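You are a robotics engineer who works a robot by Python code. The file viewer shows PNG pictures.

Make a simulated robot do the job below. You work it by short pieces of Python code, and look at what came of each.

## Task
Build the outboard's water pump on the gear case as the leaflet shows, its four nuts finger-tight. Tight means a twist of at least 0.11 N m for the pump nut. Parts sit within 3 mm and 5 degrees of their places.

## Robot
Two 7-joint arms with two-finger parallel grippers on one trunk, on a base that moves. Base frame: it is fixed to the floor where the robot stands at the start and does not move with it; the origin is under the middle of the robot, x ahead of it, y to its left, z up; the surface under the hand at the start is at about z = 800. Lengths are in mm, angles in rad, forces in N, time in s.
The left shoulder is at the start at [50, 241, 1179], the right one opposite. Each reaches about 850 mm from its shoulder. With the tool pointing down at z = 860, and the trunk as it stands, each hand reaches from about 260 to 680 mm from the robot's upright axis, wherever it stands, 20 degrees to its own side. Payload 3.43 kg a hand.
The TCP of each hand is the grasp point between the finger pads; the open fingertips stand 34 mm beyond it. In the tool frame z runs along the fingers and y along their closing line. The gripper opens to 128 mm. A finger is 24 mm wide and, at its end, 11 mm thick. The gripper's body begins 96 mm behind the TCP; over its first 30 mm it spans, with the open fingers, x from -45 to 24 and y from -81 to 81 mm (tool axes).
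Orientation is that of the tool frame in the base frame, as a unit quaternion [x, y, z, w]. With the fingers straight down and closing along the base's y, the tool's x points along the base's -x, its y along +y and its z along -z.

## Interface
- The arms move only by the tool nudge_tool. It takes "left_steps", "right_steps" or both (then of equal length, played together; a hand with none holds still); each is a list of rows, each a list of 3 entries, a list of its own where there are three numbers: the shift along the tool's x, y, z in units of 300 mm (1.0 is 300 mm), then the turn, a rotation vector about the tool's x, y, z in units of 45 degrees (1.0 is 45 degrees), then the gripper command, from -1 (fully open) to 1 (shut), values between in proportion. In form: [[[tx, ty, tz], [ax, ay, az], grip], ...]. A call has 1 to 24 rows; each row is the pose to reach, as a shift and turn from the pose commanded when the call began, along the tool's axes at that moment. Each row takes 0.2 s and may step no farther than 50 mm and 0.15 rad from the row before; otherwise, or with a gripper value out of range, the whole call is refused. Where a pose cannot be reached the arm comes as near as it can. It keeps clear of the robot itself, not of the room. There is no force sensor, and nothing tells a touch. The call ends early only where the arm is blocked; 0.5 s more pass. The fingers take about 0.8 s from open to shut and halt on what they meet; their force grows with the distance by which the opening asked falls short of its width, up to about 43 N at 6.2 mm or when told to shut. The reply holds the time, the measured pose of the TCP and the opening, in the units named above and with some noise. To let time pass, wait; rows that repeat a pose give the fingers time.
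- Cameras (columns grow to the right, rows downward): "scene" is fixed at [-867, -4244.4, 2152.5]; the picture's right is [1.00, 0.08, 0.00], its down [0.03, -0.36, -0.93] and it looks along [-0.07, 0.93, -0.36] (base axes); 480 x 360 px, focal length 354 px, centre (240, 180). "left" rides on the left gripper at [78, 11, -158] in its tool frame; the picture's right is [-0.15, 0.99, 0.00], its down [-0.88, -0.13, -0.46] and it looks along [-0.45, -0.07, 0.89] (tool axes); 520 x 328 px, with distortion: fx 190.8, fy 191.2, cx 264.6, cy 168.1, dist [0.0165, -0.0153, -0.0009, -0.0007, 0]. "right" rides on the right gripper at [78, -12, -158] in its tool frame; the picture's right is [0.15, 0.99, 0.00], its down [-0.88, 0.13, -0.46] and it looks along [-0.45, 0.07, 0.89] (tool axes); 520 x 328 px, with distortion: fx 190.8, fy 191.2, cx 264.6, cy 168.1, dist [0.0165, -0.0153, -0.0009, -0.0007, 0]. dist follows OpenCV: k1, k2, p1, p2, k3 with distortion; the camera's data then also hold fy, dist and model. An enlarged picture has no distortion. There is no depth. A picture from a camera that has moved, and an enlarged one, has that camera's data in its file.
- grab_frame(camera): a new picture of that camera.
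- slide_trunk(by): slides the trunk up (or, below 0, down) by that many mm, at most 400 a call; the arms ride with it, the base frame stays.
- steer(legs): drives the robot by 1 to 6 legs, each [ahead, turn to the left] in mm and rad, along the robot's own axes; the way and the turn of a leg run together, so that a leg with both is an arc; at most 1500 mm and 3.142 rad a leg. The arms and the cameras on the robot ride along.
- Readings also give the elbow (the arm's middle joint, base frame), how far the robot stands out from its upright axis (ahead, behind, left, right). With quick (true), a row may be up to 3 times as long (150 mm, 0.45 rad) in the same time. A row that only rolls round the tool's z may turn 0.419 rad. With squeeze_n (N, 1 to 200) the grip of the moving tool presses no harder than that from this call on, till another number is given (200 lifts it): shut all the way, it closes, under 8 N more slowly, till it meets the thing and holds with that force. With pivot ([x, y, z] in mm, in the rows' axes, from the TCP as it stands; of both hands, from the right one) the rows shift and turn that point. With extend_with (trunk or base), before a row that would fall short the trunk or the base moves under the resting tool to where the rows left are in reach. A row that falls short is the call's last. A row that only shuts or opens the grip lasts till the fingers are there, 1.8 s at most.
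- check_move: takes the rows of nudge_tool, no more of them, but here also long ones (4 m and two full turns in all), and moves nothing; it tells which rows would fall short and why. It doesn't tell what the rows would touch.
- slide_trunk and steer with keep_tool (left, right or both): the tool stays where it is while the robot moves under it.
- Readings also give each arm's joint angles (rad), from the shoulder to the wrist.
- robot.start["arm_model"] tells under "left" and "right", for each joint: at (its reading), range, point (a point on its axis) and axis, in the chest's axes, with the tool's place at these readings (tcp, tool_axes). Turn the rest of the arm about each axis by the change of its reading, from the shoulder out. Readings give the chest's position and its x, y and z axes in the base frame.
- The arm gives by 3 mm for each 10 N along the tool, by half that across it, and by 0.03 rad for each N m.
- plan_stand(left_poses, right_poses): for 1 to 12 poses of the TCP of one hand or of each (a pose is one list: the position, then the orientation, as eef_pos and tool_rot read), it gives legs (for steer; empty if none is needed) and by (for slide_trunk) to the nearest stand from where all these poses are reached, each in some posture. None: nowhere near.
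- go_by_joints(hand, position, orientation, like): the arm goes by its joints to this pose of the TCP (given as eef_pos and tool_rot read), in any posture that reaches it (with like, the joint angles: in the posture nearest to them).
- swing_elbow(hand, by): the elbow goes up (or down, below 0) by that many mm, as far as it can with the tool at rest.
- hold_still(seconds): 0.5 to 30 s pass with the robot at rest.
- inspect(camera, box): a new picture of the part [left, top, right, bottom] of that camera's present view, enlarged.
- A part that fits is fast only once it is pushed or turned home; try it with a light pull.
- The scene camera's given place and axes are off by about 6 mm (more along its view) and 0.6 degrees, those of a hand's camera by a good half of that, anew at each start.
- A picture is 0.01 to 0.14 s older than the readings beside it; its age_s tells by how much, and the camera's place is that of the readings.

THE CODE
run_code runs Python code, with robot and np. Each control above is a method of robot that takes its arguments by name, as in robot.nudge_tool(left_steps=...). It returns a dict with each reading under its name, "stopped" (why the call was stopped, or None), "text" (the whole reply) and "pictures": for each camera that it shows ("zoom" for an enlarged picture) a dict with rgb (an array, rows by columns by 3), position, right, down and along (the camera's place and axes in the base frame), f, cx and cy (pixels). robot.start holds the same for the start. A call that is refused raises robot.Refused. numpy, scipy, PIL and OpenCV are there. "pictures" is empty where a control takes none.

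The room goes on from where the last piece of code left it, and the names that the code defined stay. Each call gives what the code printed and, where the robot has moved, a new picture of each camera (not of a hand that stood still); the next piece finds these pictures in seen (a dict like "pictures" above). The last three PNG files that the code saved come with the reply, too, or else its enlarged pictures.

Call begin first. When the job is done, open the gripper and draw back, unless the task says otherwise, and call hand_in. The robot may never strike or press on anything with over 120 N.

Request:
begin()

```text
The code runs in /workdir/runs/start0.
time_s: 0.0
left_eef_pos: [304.6, 421.2, 1097.1]
left_tool_rot: [-0.001, 1.0, 0.0, 0.001]
left_gripper_width: 128.0
left_joint angles: [0.377, 1.927, -0.054, 2.061, 2.026, -1.702, 0.445]
left_elbow: [28.6, 530.2, 1285.2]
right_eef_pos: [439.0, 48.9, 1034.9]
right_tool_rot: [-0.001, 1.0, -0.001, 0.0]
right_gripper_width: 128.0
right_joint angles: [1.737, 0.054, -1.484, 1.398, -1.422, 1.693, -1.782]
right_elbow: [355.6, -239.5, 1231.6]
trunk travel left (down, up): [-350.0, 51.0]
robot x, y, heading: [0.4, 1.0, 0.003]
stands out: [483.0, 280.0, 602.0, 298.0]
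chest position: [-0.5, 0.7, 1177.7]
chest axes: [[1.0, 0.0, 0.0], [0.0, 1.0, 0.0], [0.0, 0.0, 1.0]]
at 0 s; pictures: scene, right, left
```

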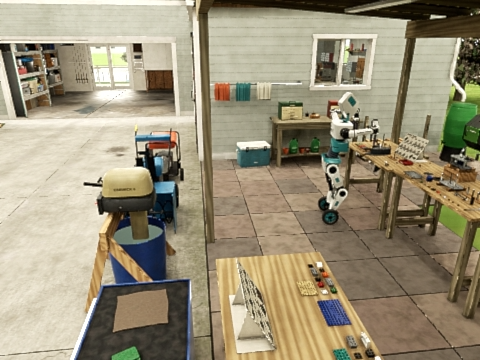

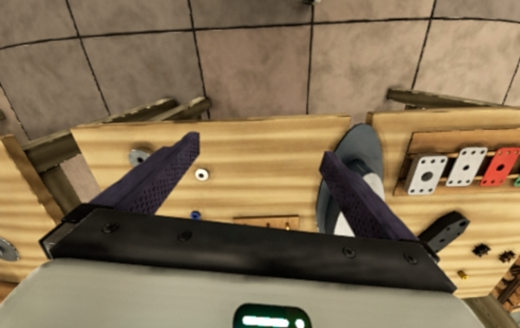

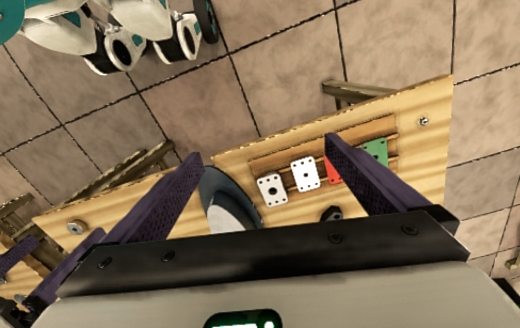

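```python
import numpy as np, cv2
from PIL import Image
print(robot.start.keys())
for k,v in robot.start.items():
    if k not in('pictures',): print(k, v)
for c,p in robot.start['pictures'].items():
    print(c,{k:v for k,v in p.items() if k!='rgb'})
r=robot.inspect(camera='scene',box=[340,100,480,205])
print(r['text'])
print({k:v for k,v in r['pictures']['zoom'].items() if k!='rgb'}, r['pictures']['zoom']['rgb'].shape)
```

```text
dict_keys(['stopped', 'text', 'time_s', 'left_eef_pos', 'left_tool_rot', 'left_gripper_width', 'left_joint angles', 'left_elbow', 'right_eef_pos', 'right_tool_rot', 'right_gripper_width', 'right_joint angles', 'right_elbow', 'trunk travel left (down, up)', 'robot x, y, heading', 'stands out', 'chest position', 'chest axes', 'pictures', 'arm_model'])
stopped None
text time_s: 0.0
left_eef_pos: [304.6, 421.2, 1097.1]
left_tool_rot: [-0.001, 1.0, 0.0, 0.001]
left_gripper_width: 128.0
left_joint angles: [0.377, 1.927, -0.054, 2.061, 2.026, -1.702, 0.445]
left_elbow: [28.6, 530.2, 1285.2]
right_eef_pos: [439.0, 48.9, 1034.9]
right_tool_rot: [-0.001, 1.0, -0.001, 0.0]
right_gripper_width: 128.0
right_joint angles: [1.737, 0.054, -1.484, 1.398, -1.422, 1.693, -1.782]
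right_elbow: [355.6, -239.5, 1231.6]
trunk travel left (down, up): [-350.0, 51.0]
robot x, y, heading: [0.4, 1.0, 0.003]
stands out: [483.0, 280.0, 602.0, 298.0]
chest position: [-0.5, 0.7, 1177.7]
chest axes: [[1.0, 0.0, 0.0], [0.0, 1.0, 0.0], [0.0, 0.0, 1.0]]
time_s 0.0
left_eef_pos [304.6, 421.2, 1097.1]
left_tool_rot [-0.001, 1.0, 0.0, 0.001]
left_gripper_width 128.0
left_joint angles [0.377, 1.927, -0.054, 2.061, 2.026, -1.702, 0.445]
left_elbow [28.6, 530.2, 1285.2]
right_eef_pos [439.0, 48.9, 1034.9]
right_tool_rot [-0.001, 1.0, -0.001, 0.0]
right_gripper_width 128.0
right_joint angles [1.737, 0.054, -1.484, 1.398, -1.422, 1.693, -1.782]
right_elbow [355.6, -239.5, 1231.6]
trunk travel left (down, up) [-350.0, 51.0]
robot x, y, heading [0.4, 1.0, 0.003]
stands out [483.0, 280.0, 602.0, 298.0]
chest position [-0.5, 0.7, 1177.7]
chest axes [[1.0, 0.0, 0.0], [0.0, 1.0, 0.0], [0.0, 0.0, 1.0]]
arm_model {'left': {'at': [0.37769, 1.92667, -0.05411, 2.06054, 2.0265, -1.701, 0.44419], 'range': [[-1.15192, 2.96706], [-0.40143, 2.56563], [-2.56563, 2.56563], [0.03491, 2.51327], [-2.86234, 2.86234], [-2.00713, 2.00713], [-3.00197, 3.00197]], 'point': [[50.0, 176.8, 0.0], [50.0, 241.2, 0.0], [38.0, 328.3, 30.1], [29.1, 532.1, 106.8], [121.8, 508.1, 128.2], [304.5, 421.5, 154.9], [304.6, 421.5, 99.9]], 'axis': [[0.0, -1.0, 0.0], [0.9295, 0.0, 0.3688], [0.1285, -0.9373, -0.3239], [0.2949, 0.348, -0.8899], [-0.896, 0.4243, -0.131], [-0.4279, -0.9038, -0.0006], [-0.0014, 0.0, 1.0]], 'slides': [False, False, False, False, False, False, False], 'tcp': [304.9, 421.5, -81.1], 'tool_axes': [[-1.0, -0.002, -0.0014], [-0.002, 1.0, 0.0], [0.0014, 0.0, -1.0]]}, 'right': {'at': [1.7366, 0.05376, -1.48405, 1.39749, -1.42332, 1.69227, -1.78163], 'range': [[-1.15192, 2.96706], [-0.40143, 2.56563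], [-2.56563, 2.56563], [0.03491, 2.51327], [-2.86234, 2.86234], [-2.00713, 2.00713], [-3.00197, 3.00197]], 'point': [[50.0, -176.7, 0.0], [50.0, -241.1, 0.0], [141.6, -246.2, 15.3], [356.1, -237.9, 53.0], [395.3, -149.2, 67.5], [437.7, 48.8, 92.3], [437.7, 48.8, 37.3]], 'axis': [[0.0, -1.0, 0.0], [0.165, 0.0, -0.9863], [0.9849, -0.0538, 0.1648], [-0.169, -0.0866, 0.9818], [0.2079, 0.9706, 0.1214], [-0.9778, 0.2094, -0.0001], [0.0002, 0.0002, -1.0]], 'slides': [False, False, False, False, False, False, False], 'tcp': [437.8, 48.8, -143.7], 'tool_axes': [[-1.0, 0.0002, -0.0002], [0.0002, 1.0, 0.0002], [0.0002, 0.0002, -1.0]]}}
scene {'position': array([ -867. , -4244.4,  2152.5]), 'right': array([0.9971, 0.0768, 0.    ]), 'down': array([ 0.0276, -0.3586, -0.9331]), 'along': array([-0.0716,  0.9303, -0.3596]), 'f': 353.7, 'cx': 240.0, 'cy': 180.0, 'age_s': 0.096}
right {'position': array([ 361.9,   37.4, 1192. ]), 'right': array([-1.468e-01,  9.892e-01,  8.000e-04]), 'down': array([0.8805, 0.1302, 0.4558]), 'along': array([ 0.4508,  0.0676, -0.8901]), 'f': 190.8, 'cx': 264.6, 'cy': 168.1, 'fy': 191.2, 'dist': array([ 0.0165, -0.0153, -0.0009, -0.0007,  0.    ]), 'model': 'radial', 'age_s': 0.047}
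left {'position': array([ 226.5,  432.4, 1256.4]), 'right': array([ 0.1448,  0.9894, -0.001 ]), 'down': array([ 0.8794, -0.1283,  0.4584]), 'along': array([ 0.4535, -0.0673, -0.8887]), 'f': 190.8, 'cx': 264.6, 'cy': 168.1, 'fy': 191.2, 'dist': array([ 0.0165, -0.0153, -0.0009, -0.0007,  0.    ]), 'model': 'radial', 'age_s': 0.025}
3.43 times; it has an f, cx and cy of its own
{'position': array([ -867. , -4244.4,  2152.5]), 'right': array([0.9971, 0.0768, 0.    ]), 'down': array([ 0.0276, -0.3586, -0.9331]), 'along': array([-0.0716,  0.9303, -0.3596]), 'f': 1212.6, 'cx': -342.9, 'cy': 274.3, 'age_s': 0.096} (360, 480, 3)
at 0 s; pictures: 002_zoom.png
```

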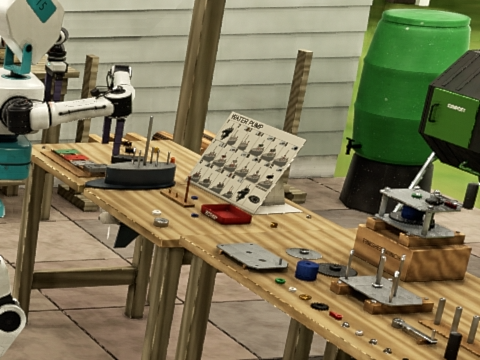

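```python
import os
def save(img,name):
    Image.fromarray(np.asarray(img).astype(np.uint8)).save(name)
r1=robot.inspect(camera='scene',box=[385,125,435,170])
r2=robot.inspect(camera='scene',box=[345,125,415,180])
r3=robot.inspect(camera='right',box=[330,90,520,290])
print(r1['text'],r2['text'],r3['text'])
```

```text
8.00 times; it has an f, cx and cy of its own 6.55 times; it has an f, cx and cy of its own 1.56 times; it has an f, cx and cy of its own
at 0 s; pictures: 003_zoom.png, 004_zoom.png, 005_zoom.png
```

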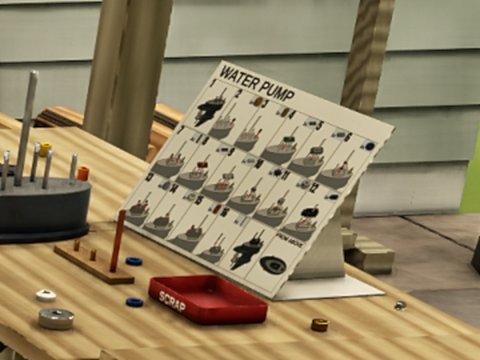

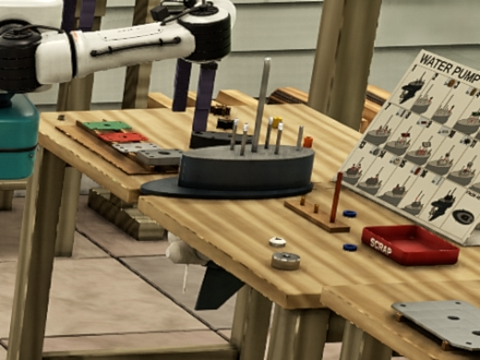

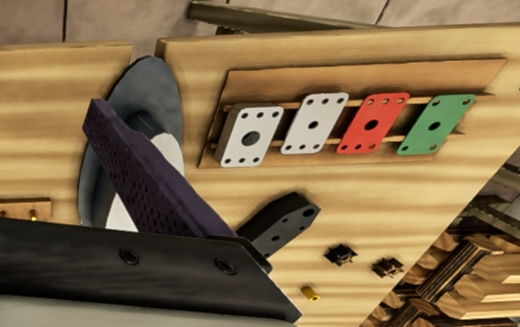

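```python
import time
from scipy.spatial.transform import Rotation as R, Slerp
np.set_printoptions(precision=2,suppress=True,linewidth=160)
def ray(p,u,v):
    if p.get('dist') is not None:
        K=np.array([[p['f'],0,p['cx']],[0,p.get('fy',p['f']),p['cy']],[0,0,1.]])
        x,y=cv2.undistortPoints(np.array([[[u,v]]],float),K,np.array(p['dist'],float))[0,0]
    else:
        x=(u-p['cx'])/p['f']; y=(v-p['cy'])/p.get('fy',p['f'])
    d=np.array(p['along'])+x*np.array(p['right'])+y*np.array(p['down'])
    return np.array(p['position'],float), d/np.linalg.norm(d)
def onz(p,u,v,z):
    o,d=ray(p,u,v); return o+d*(z-o[2])/d[2]
def proj(p,X):
    X=np.atleast_2d(np.array(X,float))-p['position']
    z=X@p['along']; x=X@p['right']/z; y=X@p['down']/z
    if p.get('dist') is not None:
        k1,k2,p1,p2,k3=p['dist']; r2=x*x+y*y; f=1+k1*r2+k2*r2*r2+k3*r2**3
        x,y=x*f+2*p1*x*y+p2*(r2+2*x*x), y*f+p1*(r2+2*y*y)+2*p2*x*y
    return np.squeeze(np.stack([p['f']*x+p['cx'],p.get('fy',p['f'])*y+p['cy']],1))
def tri(*obs):
    A=np.zeros((3,3));b=np.zeros(3);rs=[]
    for p,u,v in obs:
        o,d=ray(p,u,v);M=np.eye(3)-np.outer(d,d);A+=M;b+=M@o;rs.append((o,M))
    X=np.linalg.solve(A,b)
    return X,[float(np.linalg.norm(M@(X-o))) for o,M in rs]
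P0=robot.start['pictures']
zs=r2['pictures']['zoom']; zl=r1['pictures']['zoom']; zr=r3['pictures']['zoom']
print('washer white',tri((P0['right'],202,175),(zs,277,242)))
print('grey',tri((P0['right'],140,156),(zs,285,258),(P0['left'],77,227)))
print('plate1',tri((P0['right'],427,175),(P0['left'],272,190)))
print('case nose',tri((P0['right'],362,124),(P0['left'],207,166)))
for n,(u,v) in dict(shaft_top=(268,58),shaft_bot=(254,150),redtop=(340,172)).items():
    o,d=ray(zs,u,v)
    for y in (100,200): print(n,o+d*(y-o[1])/d[1])
for n,(u,v) in dict(bl=(117,224),br=(272,300),tl=(222,60),tr=(395,127)).items():
    print(n,onz(zl,u,v,800),onz(zl,u,v,1000))
```

```text
washer white (array([577.4 , -66.44, 825.54]), [6.051648738999474, 6.051648738999387])
grey (array([ 553.89, -185.37,  831.78]), [4.847209776856819, 4.497411147642547, 5.938014607159084])
plate1 (array([508.41, 410.43, 835.28]), [0.026406904970370296, 0.026406904970290225])
case nose (array([429.4 , 248.26, 804.33]), [0.31973299753274503, 0.31973299753281326])
shaft_top [ 561.43  100.   1127.7 ]
shaft_top [ 594.31  200.   1104.11]
shaft_bot [561.02 100.   950.4 ]
shaft_bot [593.89 200.   922.73]
redtop [725.   100.   910.94]
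redtop [761.64 200.   882.36]
bl [831.81 404.74 800.  ] [ 580.6  -282.75 1000.  ]
br [934.86   9.57 800.  ] [ 668.41 -619.48 1000.  ]
tl [1428.33 1614.41  800.  ] [1088.91  748.04 1000.  ]
tr [1555.58 1089.47  800.  ] [1197.34  300.73 1000.  ]
at 0 s; pictures: none, as the robot has not moved
```

```python
ST={'last':robot.start}
CMD={h:[np.array(robot.start[h+'_eef_pos'],float),R.from_quat(robot.start[h+'_tool_rot'])] for h in('left','right')}
GRIP={'left':-1.0,'right':-1.0}
def g_of(w): return float(np.clip(1-2*w/128.,-1,1))
def meas(h): 
    r=ST['last']; return np.array(r[h+'_eef_pos'],float),R.from_quat(r[h+'_tool_rot'])
def sync(h=None):
    for k in ([h] if h else ['left','right']): CMD[k]=list(meas(k))
def rep(h,r=None):
    r=r or ST['last']; p,q=meas(h)
    print(h,'pos',p,'d',p-CMD[h][0],'drot(deg)',np.degrees((q*CMD[h][1].inv()).as_rotvec()),'w',r[h+'_gripper_width'],'t',r['time_s'],'stop',r['stopped'])
def rows_for(h,poses):
    p0,q0=CMD[h]; rows=[]
    for p,q,g in poses:
        t=q0.inv().apply(np.array(p,float)-p0)/300.; a=(q0.inv()*q).as_rotvec()/(np.pi/4)
        rows.append([[float(x) for x in t],[float(x) for x in a],float(g)])
    return rows
def play(h,poses,**kw):
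    r=None
    for i in range(0,len(poses),24):
        ch=poses[i:i+24]
        r=robot.nudge_tool(**{h+'_steps':rows_for(h,ch)},**kw); ST['last']=r
        GRIP[h]=ch[-1][2]
        if r['stopped']:
            print('STOPPED',r['stopped']); print(r['text']); sync(h); return r
        CMD[h]=[np.array(ch[-1][0],float),ch[-1][1]]
    return r
def seg(p0,q0,p1,q1,g,step=35,astep=0.12):
    p0=np.array(p0,float);p1=np.array(p1,float)
    rv=(q0.inv()*q1).as_rotvec()
    n=max(1,int(np.ceil(max(np.linalg.norm(p1-p0)/step,np.linalg.norm(rv)/astep)-1e-9)))
    return [(p0+(p1-p0)*i/n,q0*R.from_rotvec(rv*i/n),g) for i in range(1,n+1)]
def goto(h,p=None,q=None,w=None,step=35,astep=0.12,quiet=False,**kw):
    p=CMD[h][0] if p is None else p; q=CMD[h][1] if q is None else q
    g=GRIP[h] if w is None else g_of(w)
    r=play(h,seg(*CMD[h],p,q,g,step,astep),**kw)
    if not quiet: rep(h)
    return r
def check(h,p,q):
    rows=rows_for(h,[(p,q,GRIP[h])])
    r=robot.check_move(**{h+'_steps':rows}); print(r['text']); return r
DOWN=R.from_quat([0,1,0,0])
def ori(yaw=0,pitch=0,roll=0):
    # yaw about base z (deg); pitch>0 leans fingers toward the yawed +x; roll>0 leans fingers toward yawed +y
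    return R.from_euler('z',yaw,degrees=True)*R.from_euler('y',-pitch,degrees=True)*R.from_euler('x',roll,degrees=True)*DOWN
print(ori(0,30).apply([0,0,1]), ori(0,0,30).apply([0,0,1]))
check('right',[480,20,1200],ori(0,30))
```

```text
[ 0.5   0.   -0.87] [ 0.    0.5  -0.87]
every row is in reach
at 0 s; pictures: scene
```

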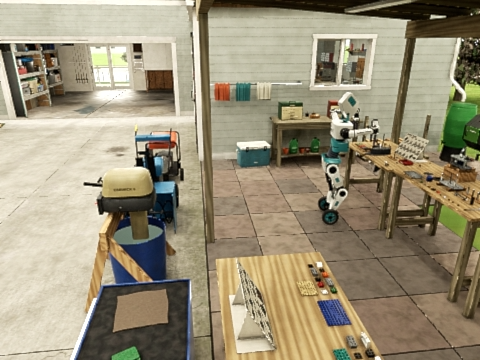

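```python
r=goto('right',[480,20,1200],ori(0,30))
print(r['text'])
```

```text
right pos [ 477.2   21.7 1201.4] d [-2.8  1.7  1.4] drot(deg) [ 0.23  0.2  -0.41] w 128.0 t 1.5 stop None
time_s: 1.5
left_eef_pos: [304.6, 421.3, 1097.0]
left_tool_rot: [-0.001, 1.0, 0.0, 0.001]
left_gripper_width: 128.0
left_joint angles: [0.377, 1.927, -0.054, 2.061, 2.026, -1.702, 0.445]
left_elbow: [28.6, 530.2, 1285.2]
right_eef_pos: [477.2, 21.7, 1201.4]
right_tool_rot: [0.004, 0.966, 0.001, 0.257]
right_gripper_width: 128.0
right_joint angles: [2.061, 0.145, -1.4, 1.543, -1.606, 1.735, -1.742]
right_elbow: [321.7, -264.7, 1328.5]
right joints allow a turn about the tool's z of: [4.712, -1.222]
trunk travel left (down, up): [-350.0, 51.0]
robot x, y, heading: [0.4, 1.0, 0.003]
stands out: [505.0, 280.0, 602.0, 324.0]
chest position: [-0.5, 0.8, 1177.6]
chest axes: [[1.0, 0.0, -0.0001], [0.0, 1.0, -0.0001], [0.0001, 0.0001, 1.0]]
at 2 s; pictures: scene, right
```

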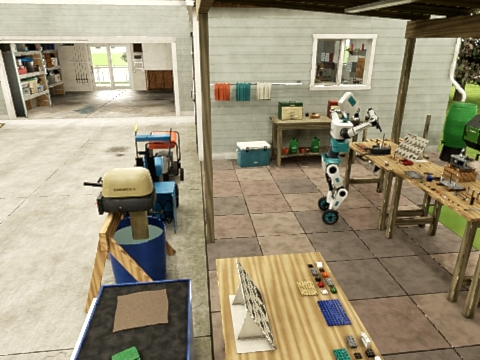

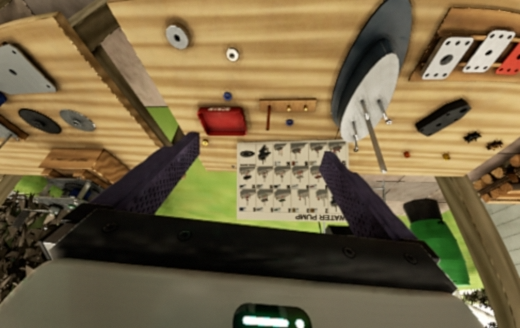

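```python
A=seen['right']
print('leaf tr',tri((A,237,219),(zl,395,127)))
print('leaf br',tri((A,237,142),(zl,272,300)))
print('leaf bl',tri((A,347,142),(zl,117,224)))
print('shaft top',tri((A,385,171),(zs,268,58)))
print('white',tri((A,233,54),(P0['right'],202,175)))
print('grey',tri((A,177,36),(P0['right'],140,156)))
print('plate1',tri((A,447,58),(P0['right'],427,175),(P0['left'],272,190)))
check('right',[600,40,1150],ori(10,40))
```

```text
leaf tr (array([1049.39,  -22.07, 1076.8 ]), [5.196364828746709, 5.196364828747016])
leaf br (array([905.05, -59.27, 821.13]), [1.0011686298036844, 1.0011686298037195])
leaf bl (array([810.89, 334.26, 824.97]), [6.571088879237224, 6.57108887923684])
shaft top (array([ 614.69,  263.99, 1088.16]), [1.086633923770823, 1.0866339237709735])
white (array([567.53, -62.11, 849.87]), [2.214098198874773, 2.2140981988747073])
grey (array([ 554.35, -190.31,  832.87]), [0.5497264176724301, 0.5497264176726684])
plate1 (array([507.19, 410.47, 836.26]), [1.519357327255881, 1.2295661956626363, 0.5015671679081086])
every row is in reach
at 2 s; pictures: scene
```

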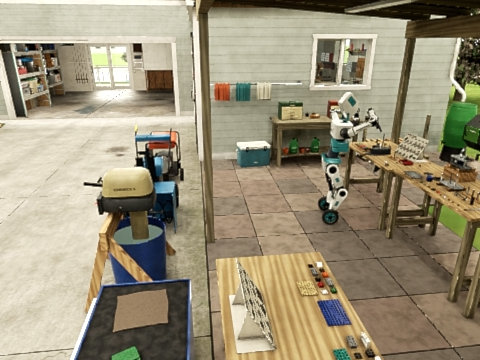

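```python
rows=rows_for('right',[([660,70,1170],ori(13,50),-1)])
print(robot.check_move(right_steps=rows)['text'])
r=goto('right',[660,70,1170],ori(13,50))
```

```text
every row is in reach
right pos [ 661.    71.1 1172.3] d [1.  1.1 2.3] drot(deg) [-0.21 -0.01 -0.05] w 128.0 t 3.2 stop None
at 3 s; pictures: scene, right
```

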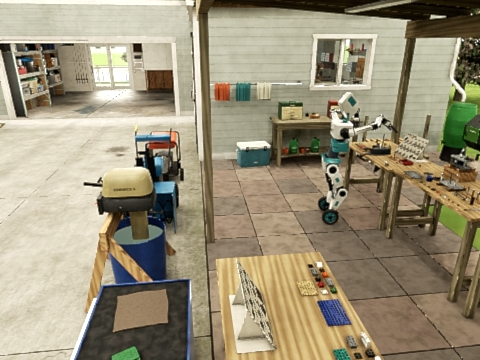

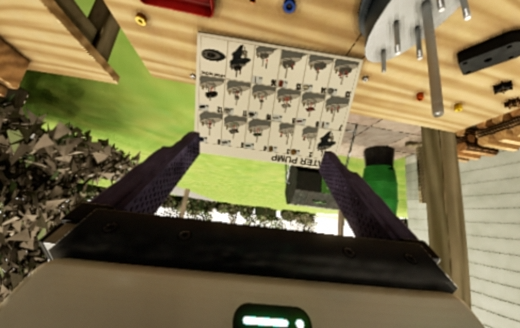

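```python
def zoom(cam,box):
    return robot.inspect(camera=cam,box=[int(round(b)) for b in box])['pictures']['zoom']
def up(img,s=2): 
    return cv2.resize(img,None,fx=s,fy=s,interpolation=cv2.INTER_CUBIC)
z=zoom('right',[185,25,370,175]); print(z['rgb'].shape)
save(up(z['rgb'][::-1,::-1],3),'leaf_all.png')
```

```text
(327, 520, 3)
at 3 s; pictures: leaf_all.png
```

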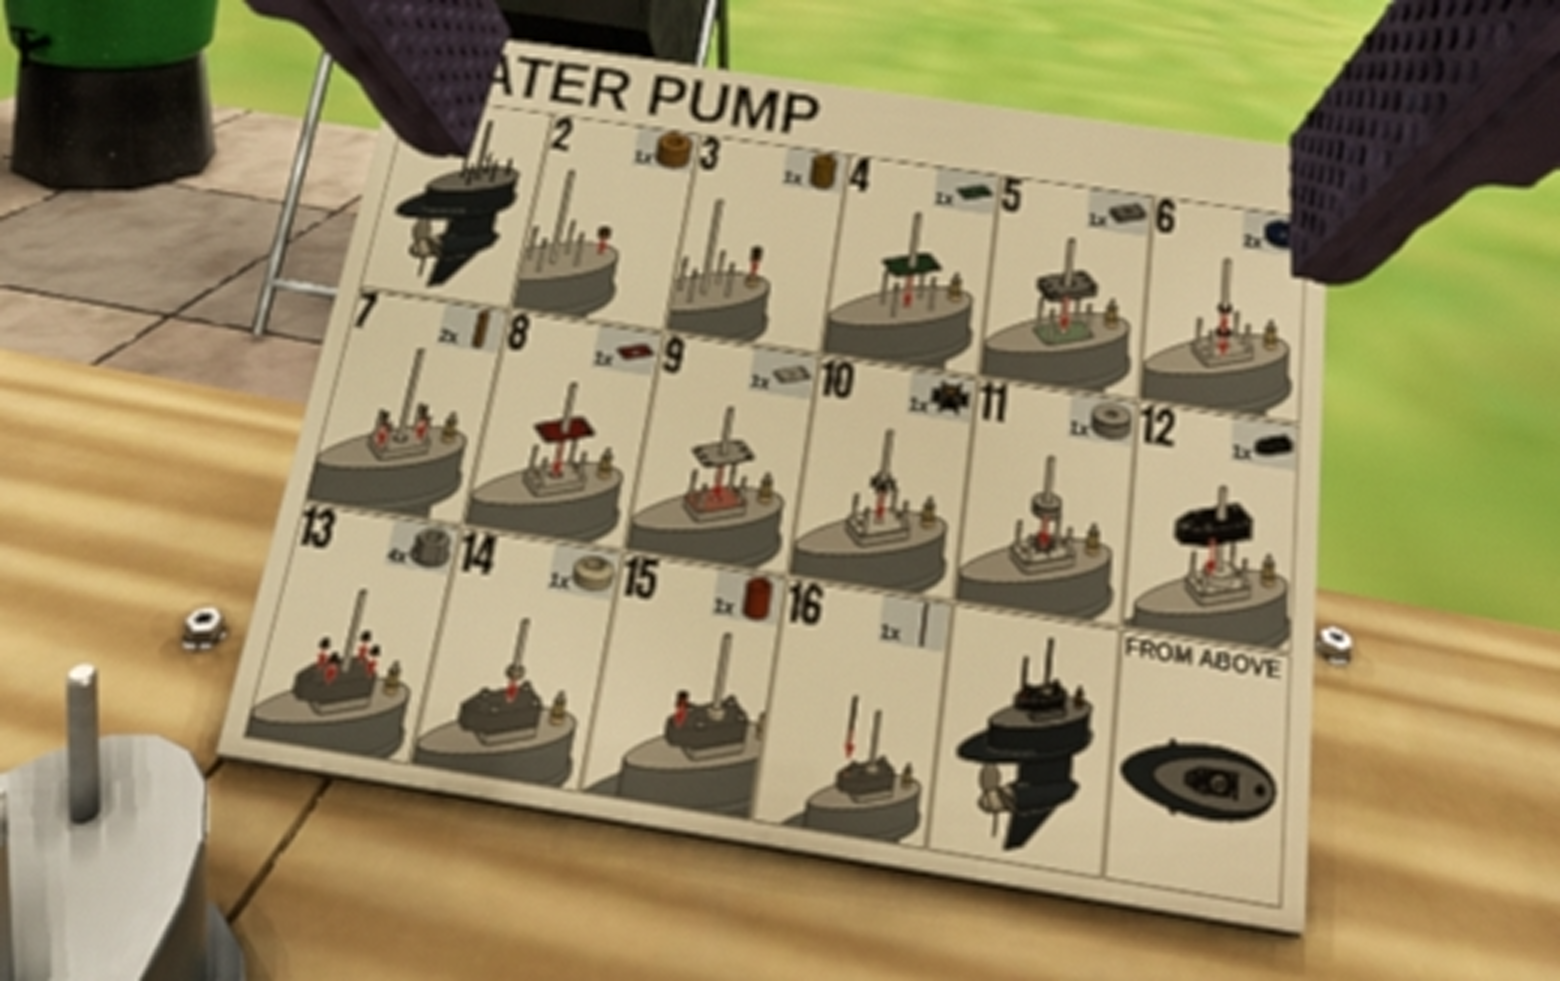

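```python
def mosaic(cam,box,s=6):
    # stitched enlarged (undistorted) picture of box; returns a picture dict
    l,t,rr,b=box; W,H=86,54
    nx=max(1,int(np.ceil((rr-l-8)/(W-8)))); ny=max(1,int(np.ceil((b-t-8)/(H-8))))
    xs=np.linspace(l,max(l,rr-W),nx); ys=np.linspace(t,max(t,b-H),ny)
    zs_=[zoom(cam,[x,y,x+W,y+H]) for y in ys for x in xs]
    f=zs_[0]['f']; 
    x0=min(-z['cx']*f/z['f'] for z in zs_); y0=min(-z['cy']*f/z['f'] for z in zs_)
    x1=max((z['rgb'].shape[1]-z['cx'])*f/z['f'] for z in zs_); y1=max((z['rgb'].shape[0]-z['cy'])*f/z['f'] for z in zs_)
    Wd,Hd=int(x1-x0),int(y1-y0)
    acc=np.zeros((Hd,Wd,3),np.float32); wt=np.zeros((Hd,Wd),np.float32)
    for z in zs_:
        k=f/z['f']; M=np.array([[k,0,-z['cx']*k-x0],[0,k,-z['cy']*k-y0]])
        h,w=z['rgb'].shape[:2]
        m=np.minimum.outer(np.minimum(np.arange(h),np.arange(h)[::-1]),np.minimum(np.arange(w),np.arange(w)[::-1])).astype(np.float32)+1e-3
        mm=cv2.warpAffine(m,M,(Wd,Hd))
        acc+=cv2.warpAffine(z['rgb'].astype(np.float32),M,(Wd,Hd),flags=cv2.INTER_CUBIC,borderMode=cv2.BORDER_REPLICATE)*mm[...,None]; wt+=mm
    out={k:zs_[0][k] for k in('position','right','down','along')}
    out.update(f=f,cx=-x0,cy=-y0,rgb=np.clip(acc/np.maximum(wt,1e-6)[...,None],0,255).astype(np.uint8))
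    return out
t0=time.time()
m=mosaic('right',[190,28,368,170]); print(m['rgb'].shape,time.time()-t0, robot.hold_still(seconds=0.5)['time_s'])
save(up(m['rgb'][::-1,::-1],1.7),'leaf_all.png')
```

```text
(859, 1080, 3) 5.98827052116394 3.7
at 4 s; pictures: scene, leaf_all.png
```

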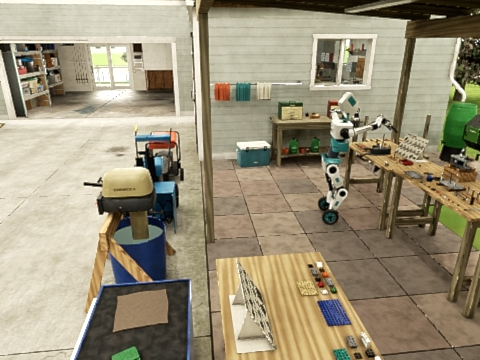

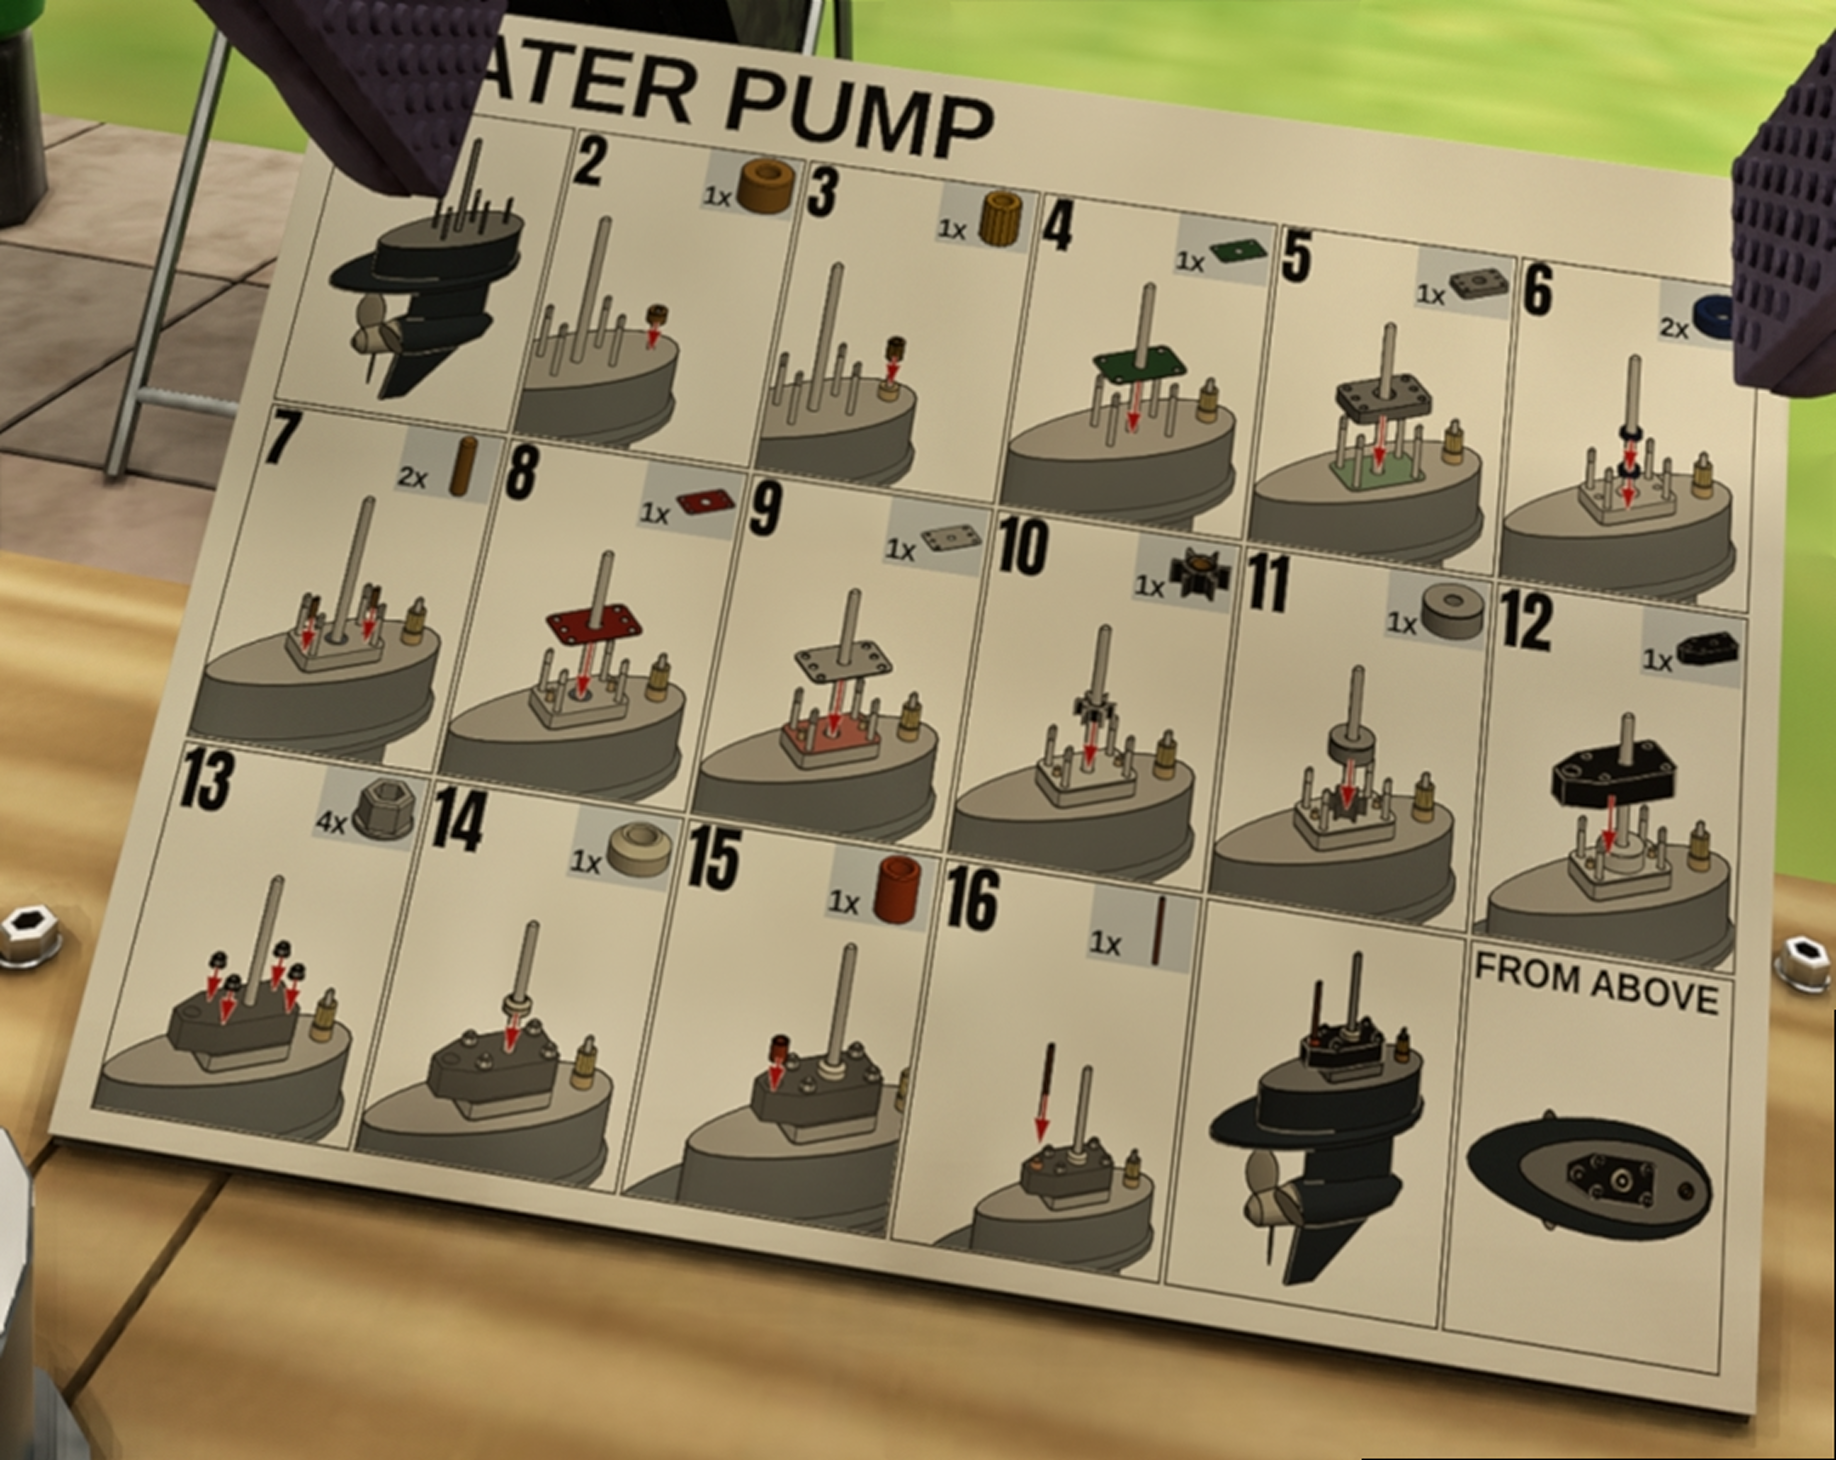

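```python
L1=m
def cam_pose(h,p,q):
    off=np.array([78,11 if h=='left' else -12,-158.]); return np.array(p)+q.apply(off)
print(robot.check_move(right_steps=rows_for('right',[([770,85,1090],ori(13,50),-1)]))['text'])
```

```text
right hand would fall short: row 1 (row 1: the arm would meet the robot's body; short by 18.0 mm and 0.0 rad; no clear posture reaches the last pose from here; it does with the base 100.0 mm ahead and 0.0 to the left; it does with the tool turned by [0.314, -0.314, 0.279] rad about the base axes; with extend_with the robot looks for a place from which the rows are in reach)
at 4 s; pictures: scene
```

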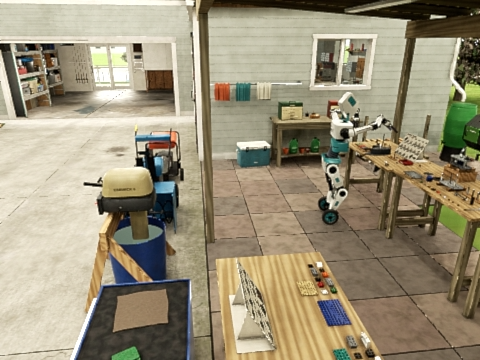

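```python
def chk(h,p,q):
    t=robot.check_move(**{h+'_steps':rows_for(h,[(p,q,GRIP[h])])})['text']; 
    ok='every row is in reach' in t
    if not ok: print(t)
    return ok
if chk('right',[770,50,1090],ori(13,55)):
    goto('right',[770,50,1090],ori(13,55))
```

```text
right pos [ 765.3   49.3 1087.6] d [-4.7 -0.7 -2.4] drot(deg) [ 0.05 -0.03 -0.15] w 128.0 t 5.1 stop None
at 5 s; pictures: scene, right
```

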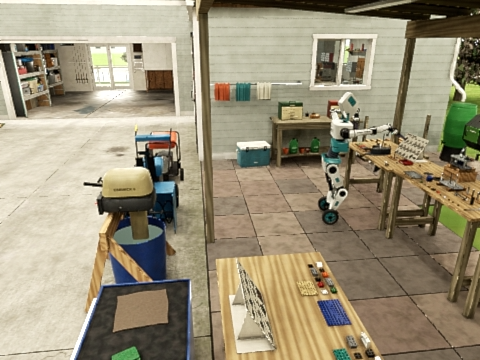

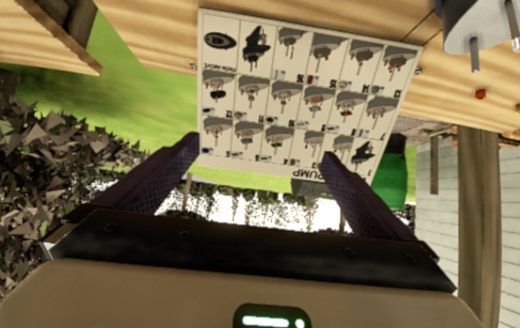

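```python
L2=mosaic('right',[192,4,426,186]); im=L2['rgb'][::-1,::-1]; print(im.shape)
save(up(im[:,:760],1.6),'leafA.png'); save(up(im[:,660:],1.6),'leafB.png')
```

```text
(1112, 1433, 3)
at 5 s; pictures: leafA.png, leafB.png
```

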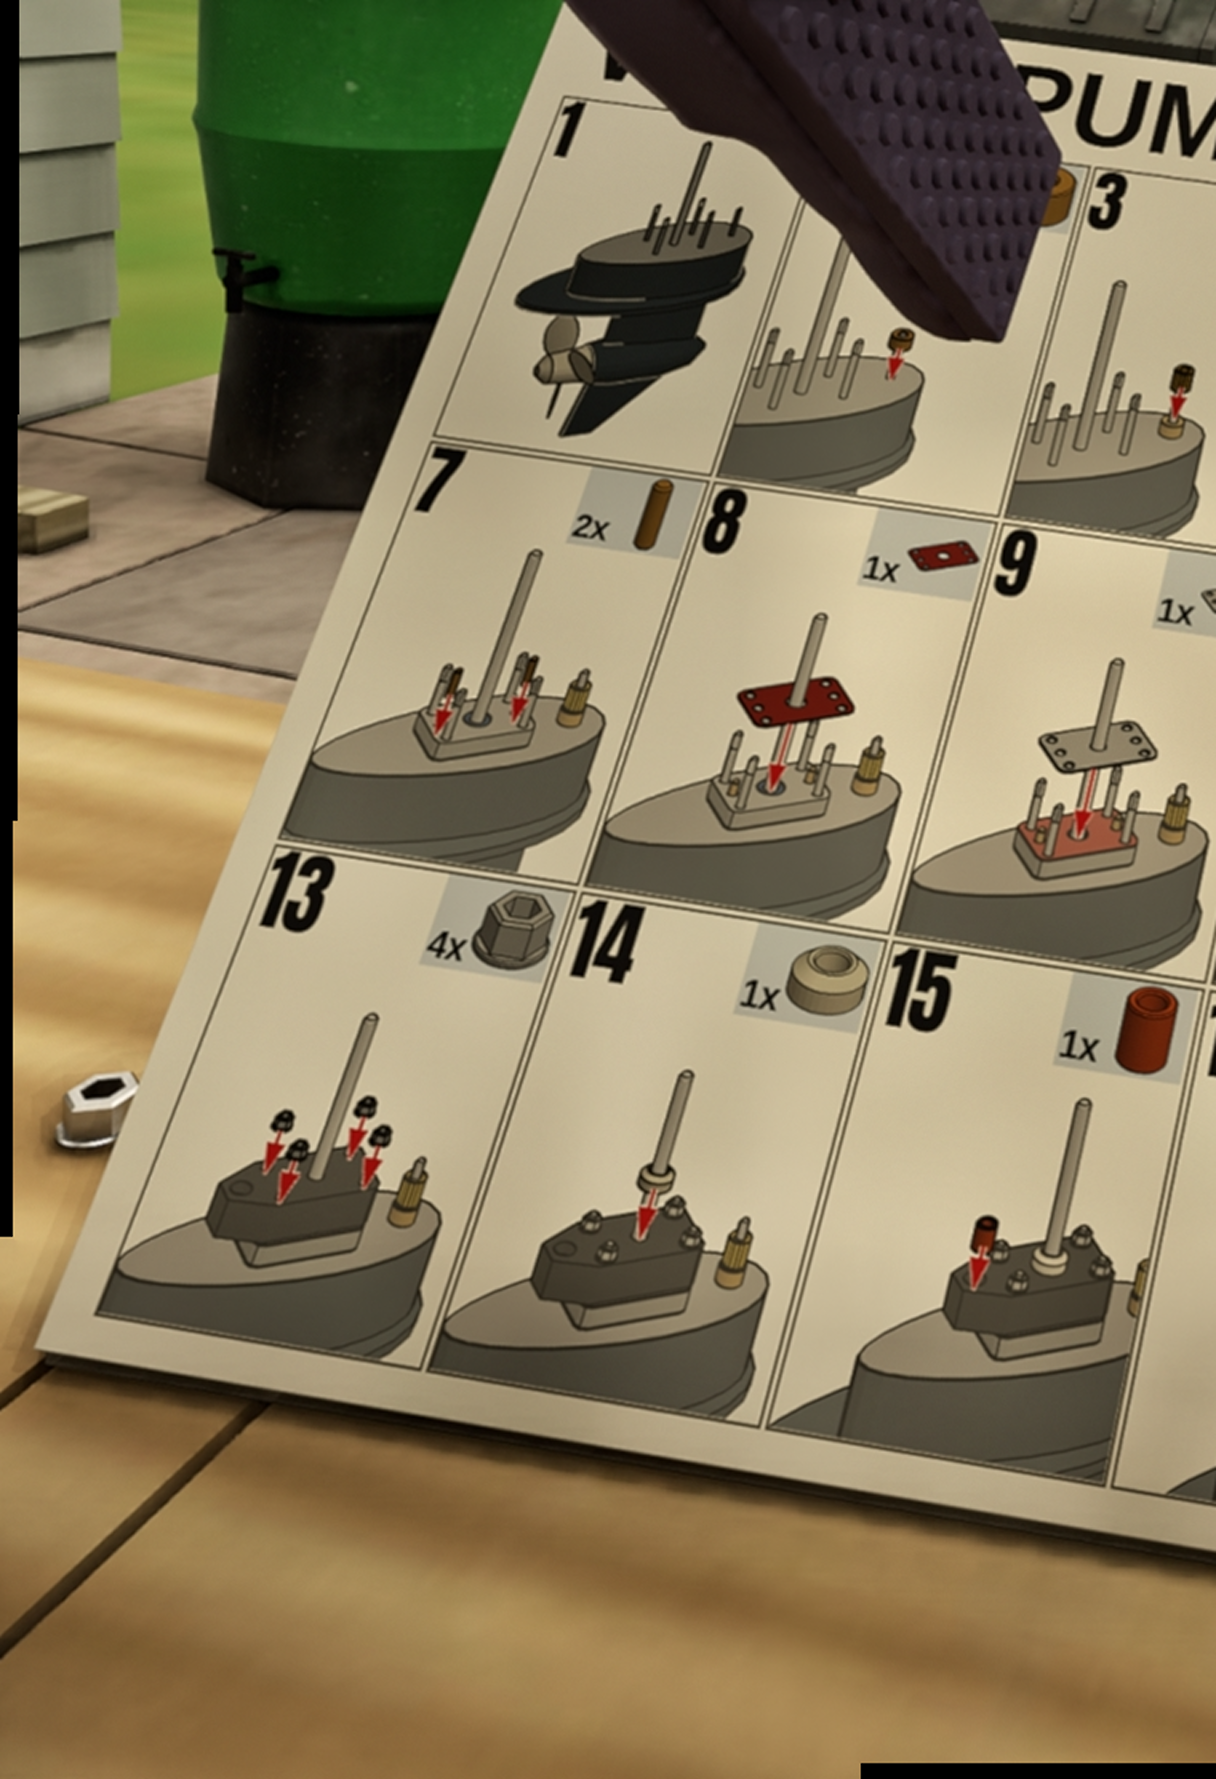

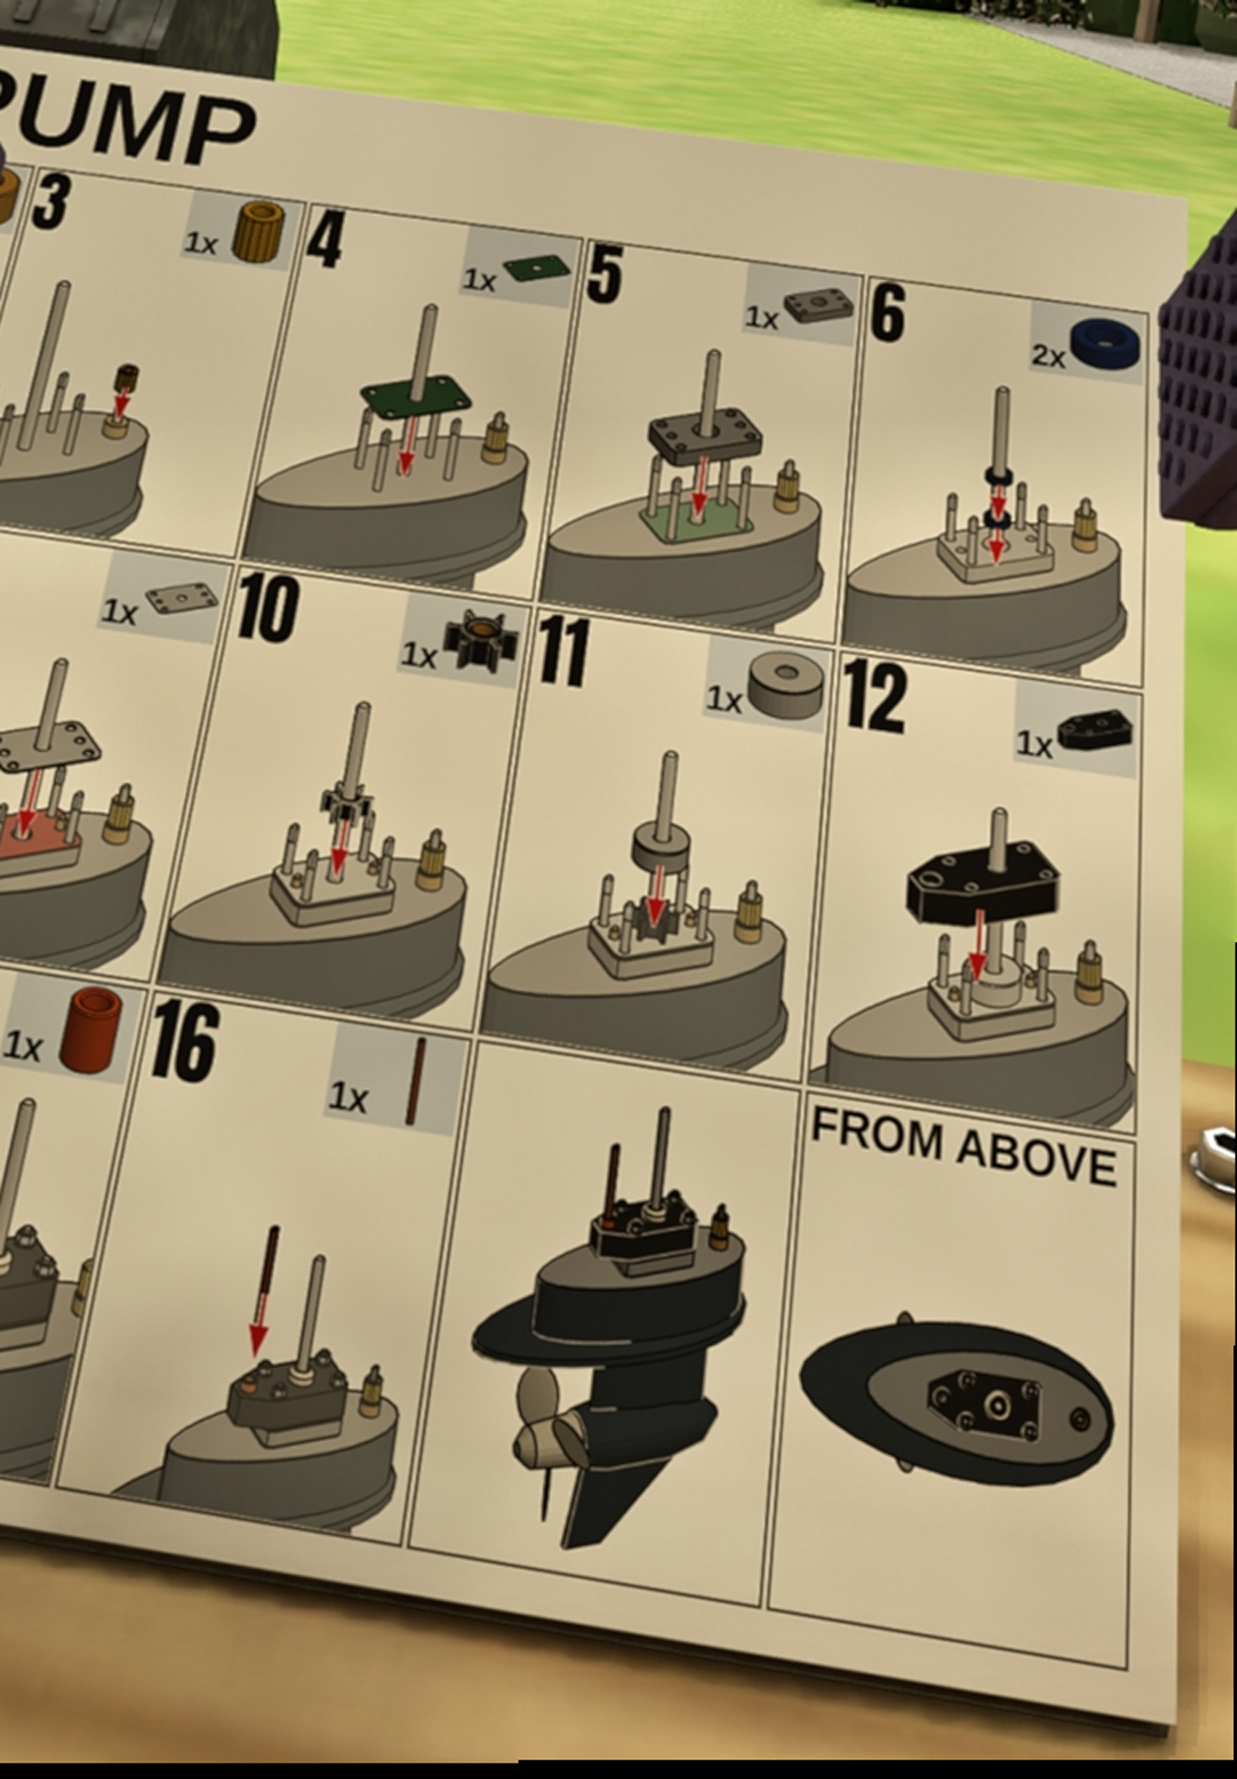

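```python
goto('right',[640,0,1130],ori(10,18))
if chk('left',[520,520,1150],ori(10,20)):
    goto('left',[400,480,1170],ori(5,10)); goto('left',[520,520,1150],ori(10,20))
r=robot.hold_still(seconds=0.5); ST['last']=r; rep('right'); rep('left')
```

```text
right pos [ 638.5    2.1 1130.8] d [-1.5  2.1  0.8] drot(deg) [ 0.3   0.12 -0.19] w 128.0 t 6.9 stop None
left pos [ 399.4  479.9 1170.5] d [-0.6 -0.1  0.5] drot(deg) [-0.21  0.35 -0.19] w 128.0 t 8.2 stop None
left pos [ 517.7  521.7 1150.8] d [-2.3  1.7  0.8] drot(deg) [-0.01  0.36 -0.21] w 128.0 t 9.6 stop None
right pos [ 638.2    2.  1131.1] d [-1.8  2.   1.1] drot(deg) [ 0.17  0.23 -0.21] w 128.0 t 10.1 stop None
left pos [ 519.8  521.8 1149. ] d [-0.2  1.8 -1. ] drot(deg) [-0.02  0.22 -0.09] w 128.0 t 10.1 stop None
at 10 s; pictures: scene, right, left
```

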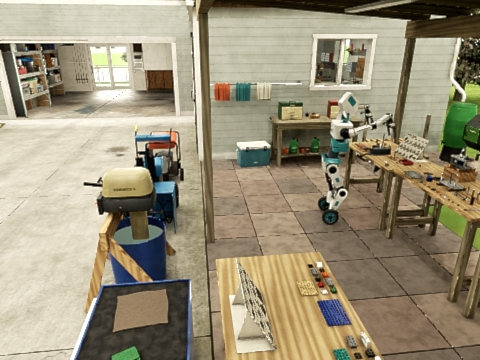

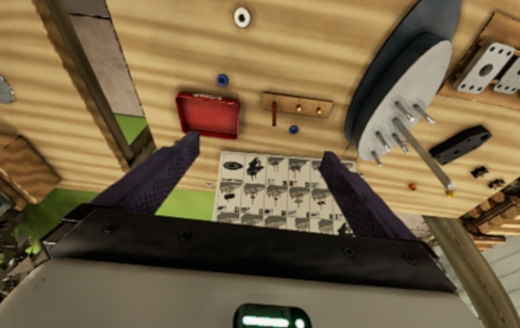

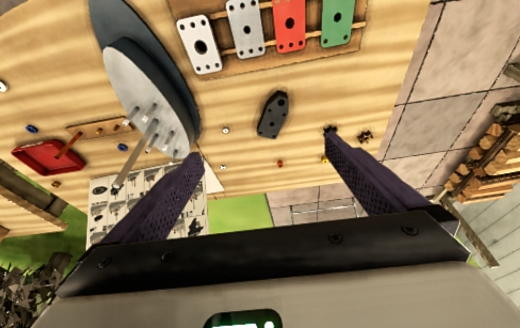

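```python
def mosaic(cam,box,s=6):
    l,t,rr,b=box; W,H=int(520/s),int(328/s)
    nx=max(1,int(np.ceil((rr-l-8)/(W-8)))); ny=max(1,int(np.ceil((b-t-8)/(H-8))))
    xs=np.linspace(l,max(l,rr-W),nx); ys=np.linspace(t,max(t,b-H),ny)
    zs_=[zoom(cam,[x,y,min(x+W,520),min(y+H,328)]) for y in ys for x in xs]
    f=zs_[0]['f']; 
    x0=min(-z['cx']*f/z['f'] for z in zs_); y0=min(-z['cy']*f/z['f'] for z in zs_)
    x1=max((z['rgb'].shape[1]-z['cx'])*f/z['f'] for z in zs_); y1=max((z['rgb'].shape[0]-z['cy'])*f/z['f'] for z in zs_)
    Wd,Hd=int(x1-x0),int(y1-y0)
    acc=np.zeros((Hd,Wd,3),np.float32); wt=np.zeros((Hd,Wd),np.float32)
    for z in zs_:
        k=f/z['f']; M=np.array([[k,0,-z['cx']*k-x0+(k-1)*.5],[0,k,-z['cy']*k-y0+(k-1)*.5]])
        h,w=z['rgb'].shape[:2]
        m=np.minimum.outer(np.minimum(np.arange(h),np.arange(h)[::-1]),np.minimum(np.arange(w),np.arange(w)[::-1])).astype(np.float32)+1e-3
        mm=cv2.warpAffine(m,M,(Wd,Hd))
        acc+=cv2.warpAffine(z['rgb'].astype(np.float32),M,(Wd,Hd),flags=cv2.INTER_CUBIC,borderMode=cv2.BORDER_REPLICATE)*mm[...,None]; wt+=mm
    out={k:np.mean([z[k] for z in zs_],0) for k in('position','right','down','along')}
    out.update(f=f,cx=-x0,cy=-y0,rgb=np.clip(acc/np.maximum(wt,1e-6)[...,None],0,255).astype(np.uint8),tool=meas(cam),cam=cam,base=ST['last']['robot x, y, heading'])
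    return out
BR1=mosaic('right',[150,0,520,210],4); BL1=mosaic('left',[0,0,420,210],4)
save(BR1['rgb'],'a.png'); save(BL1['rgb'],'b.png'); print(BR1['rgb'].shape,BL1['rgb'].shape)
```

```text
(922, 1595, 3) (726, 1411, 3)
at 10 s; pictures: a.png, b.png
```

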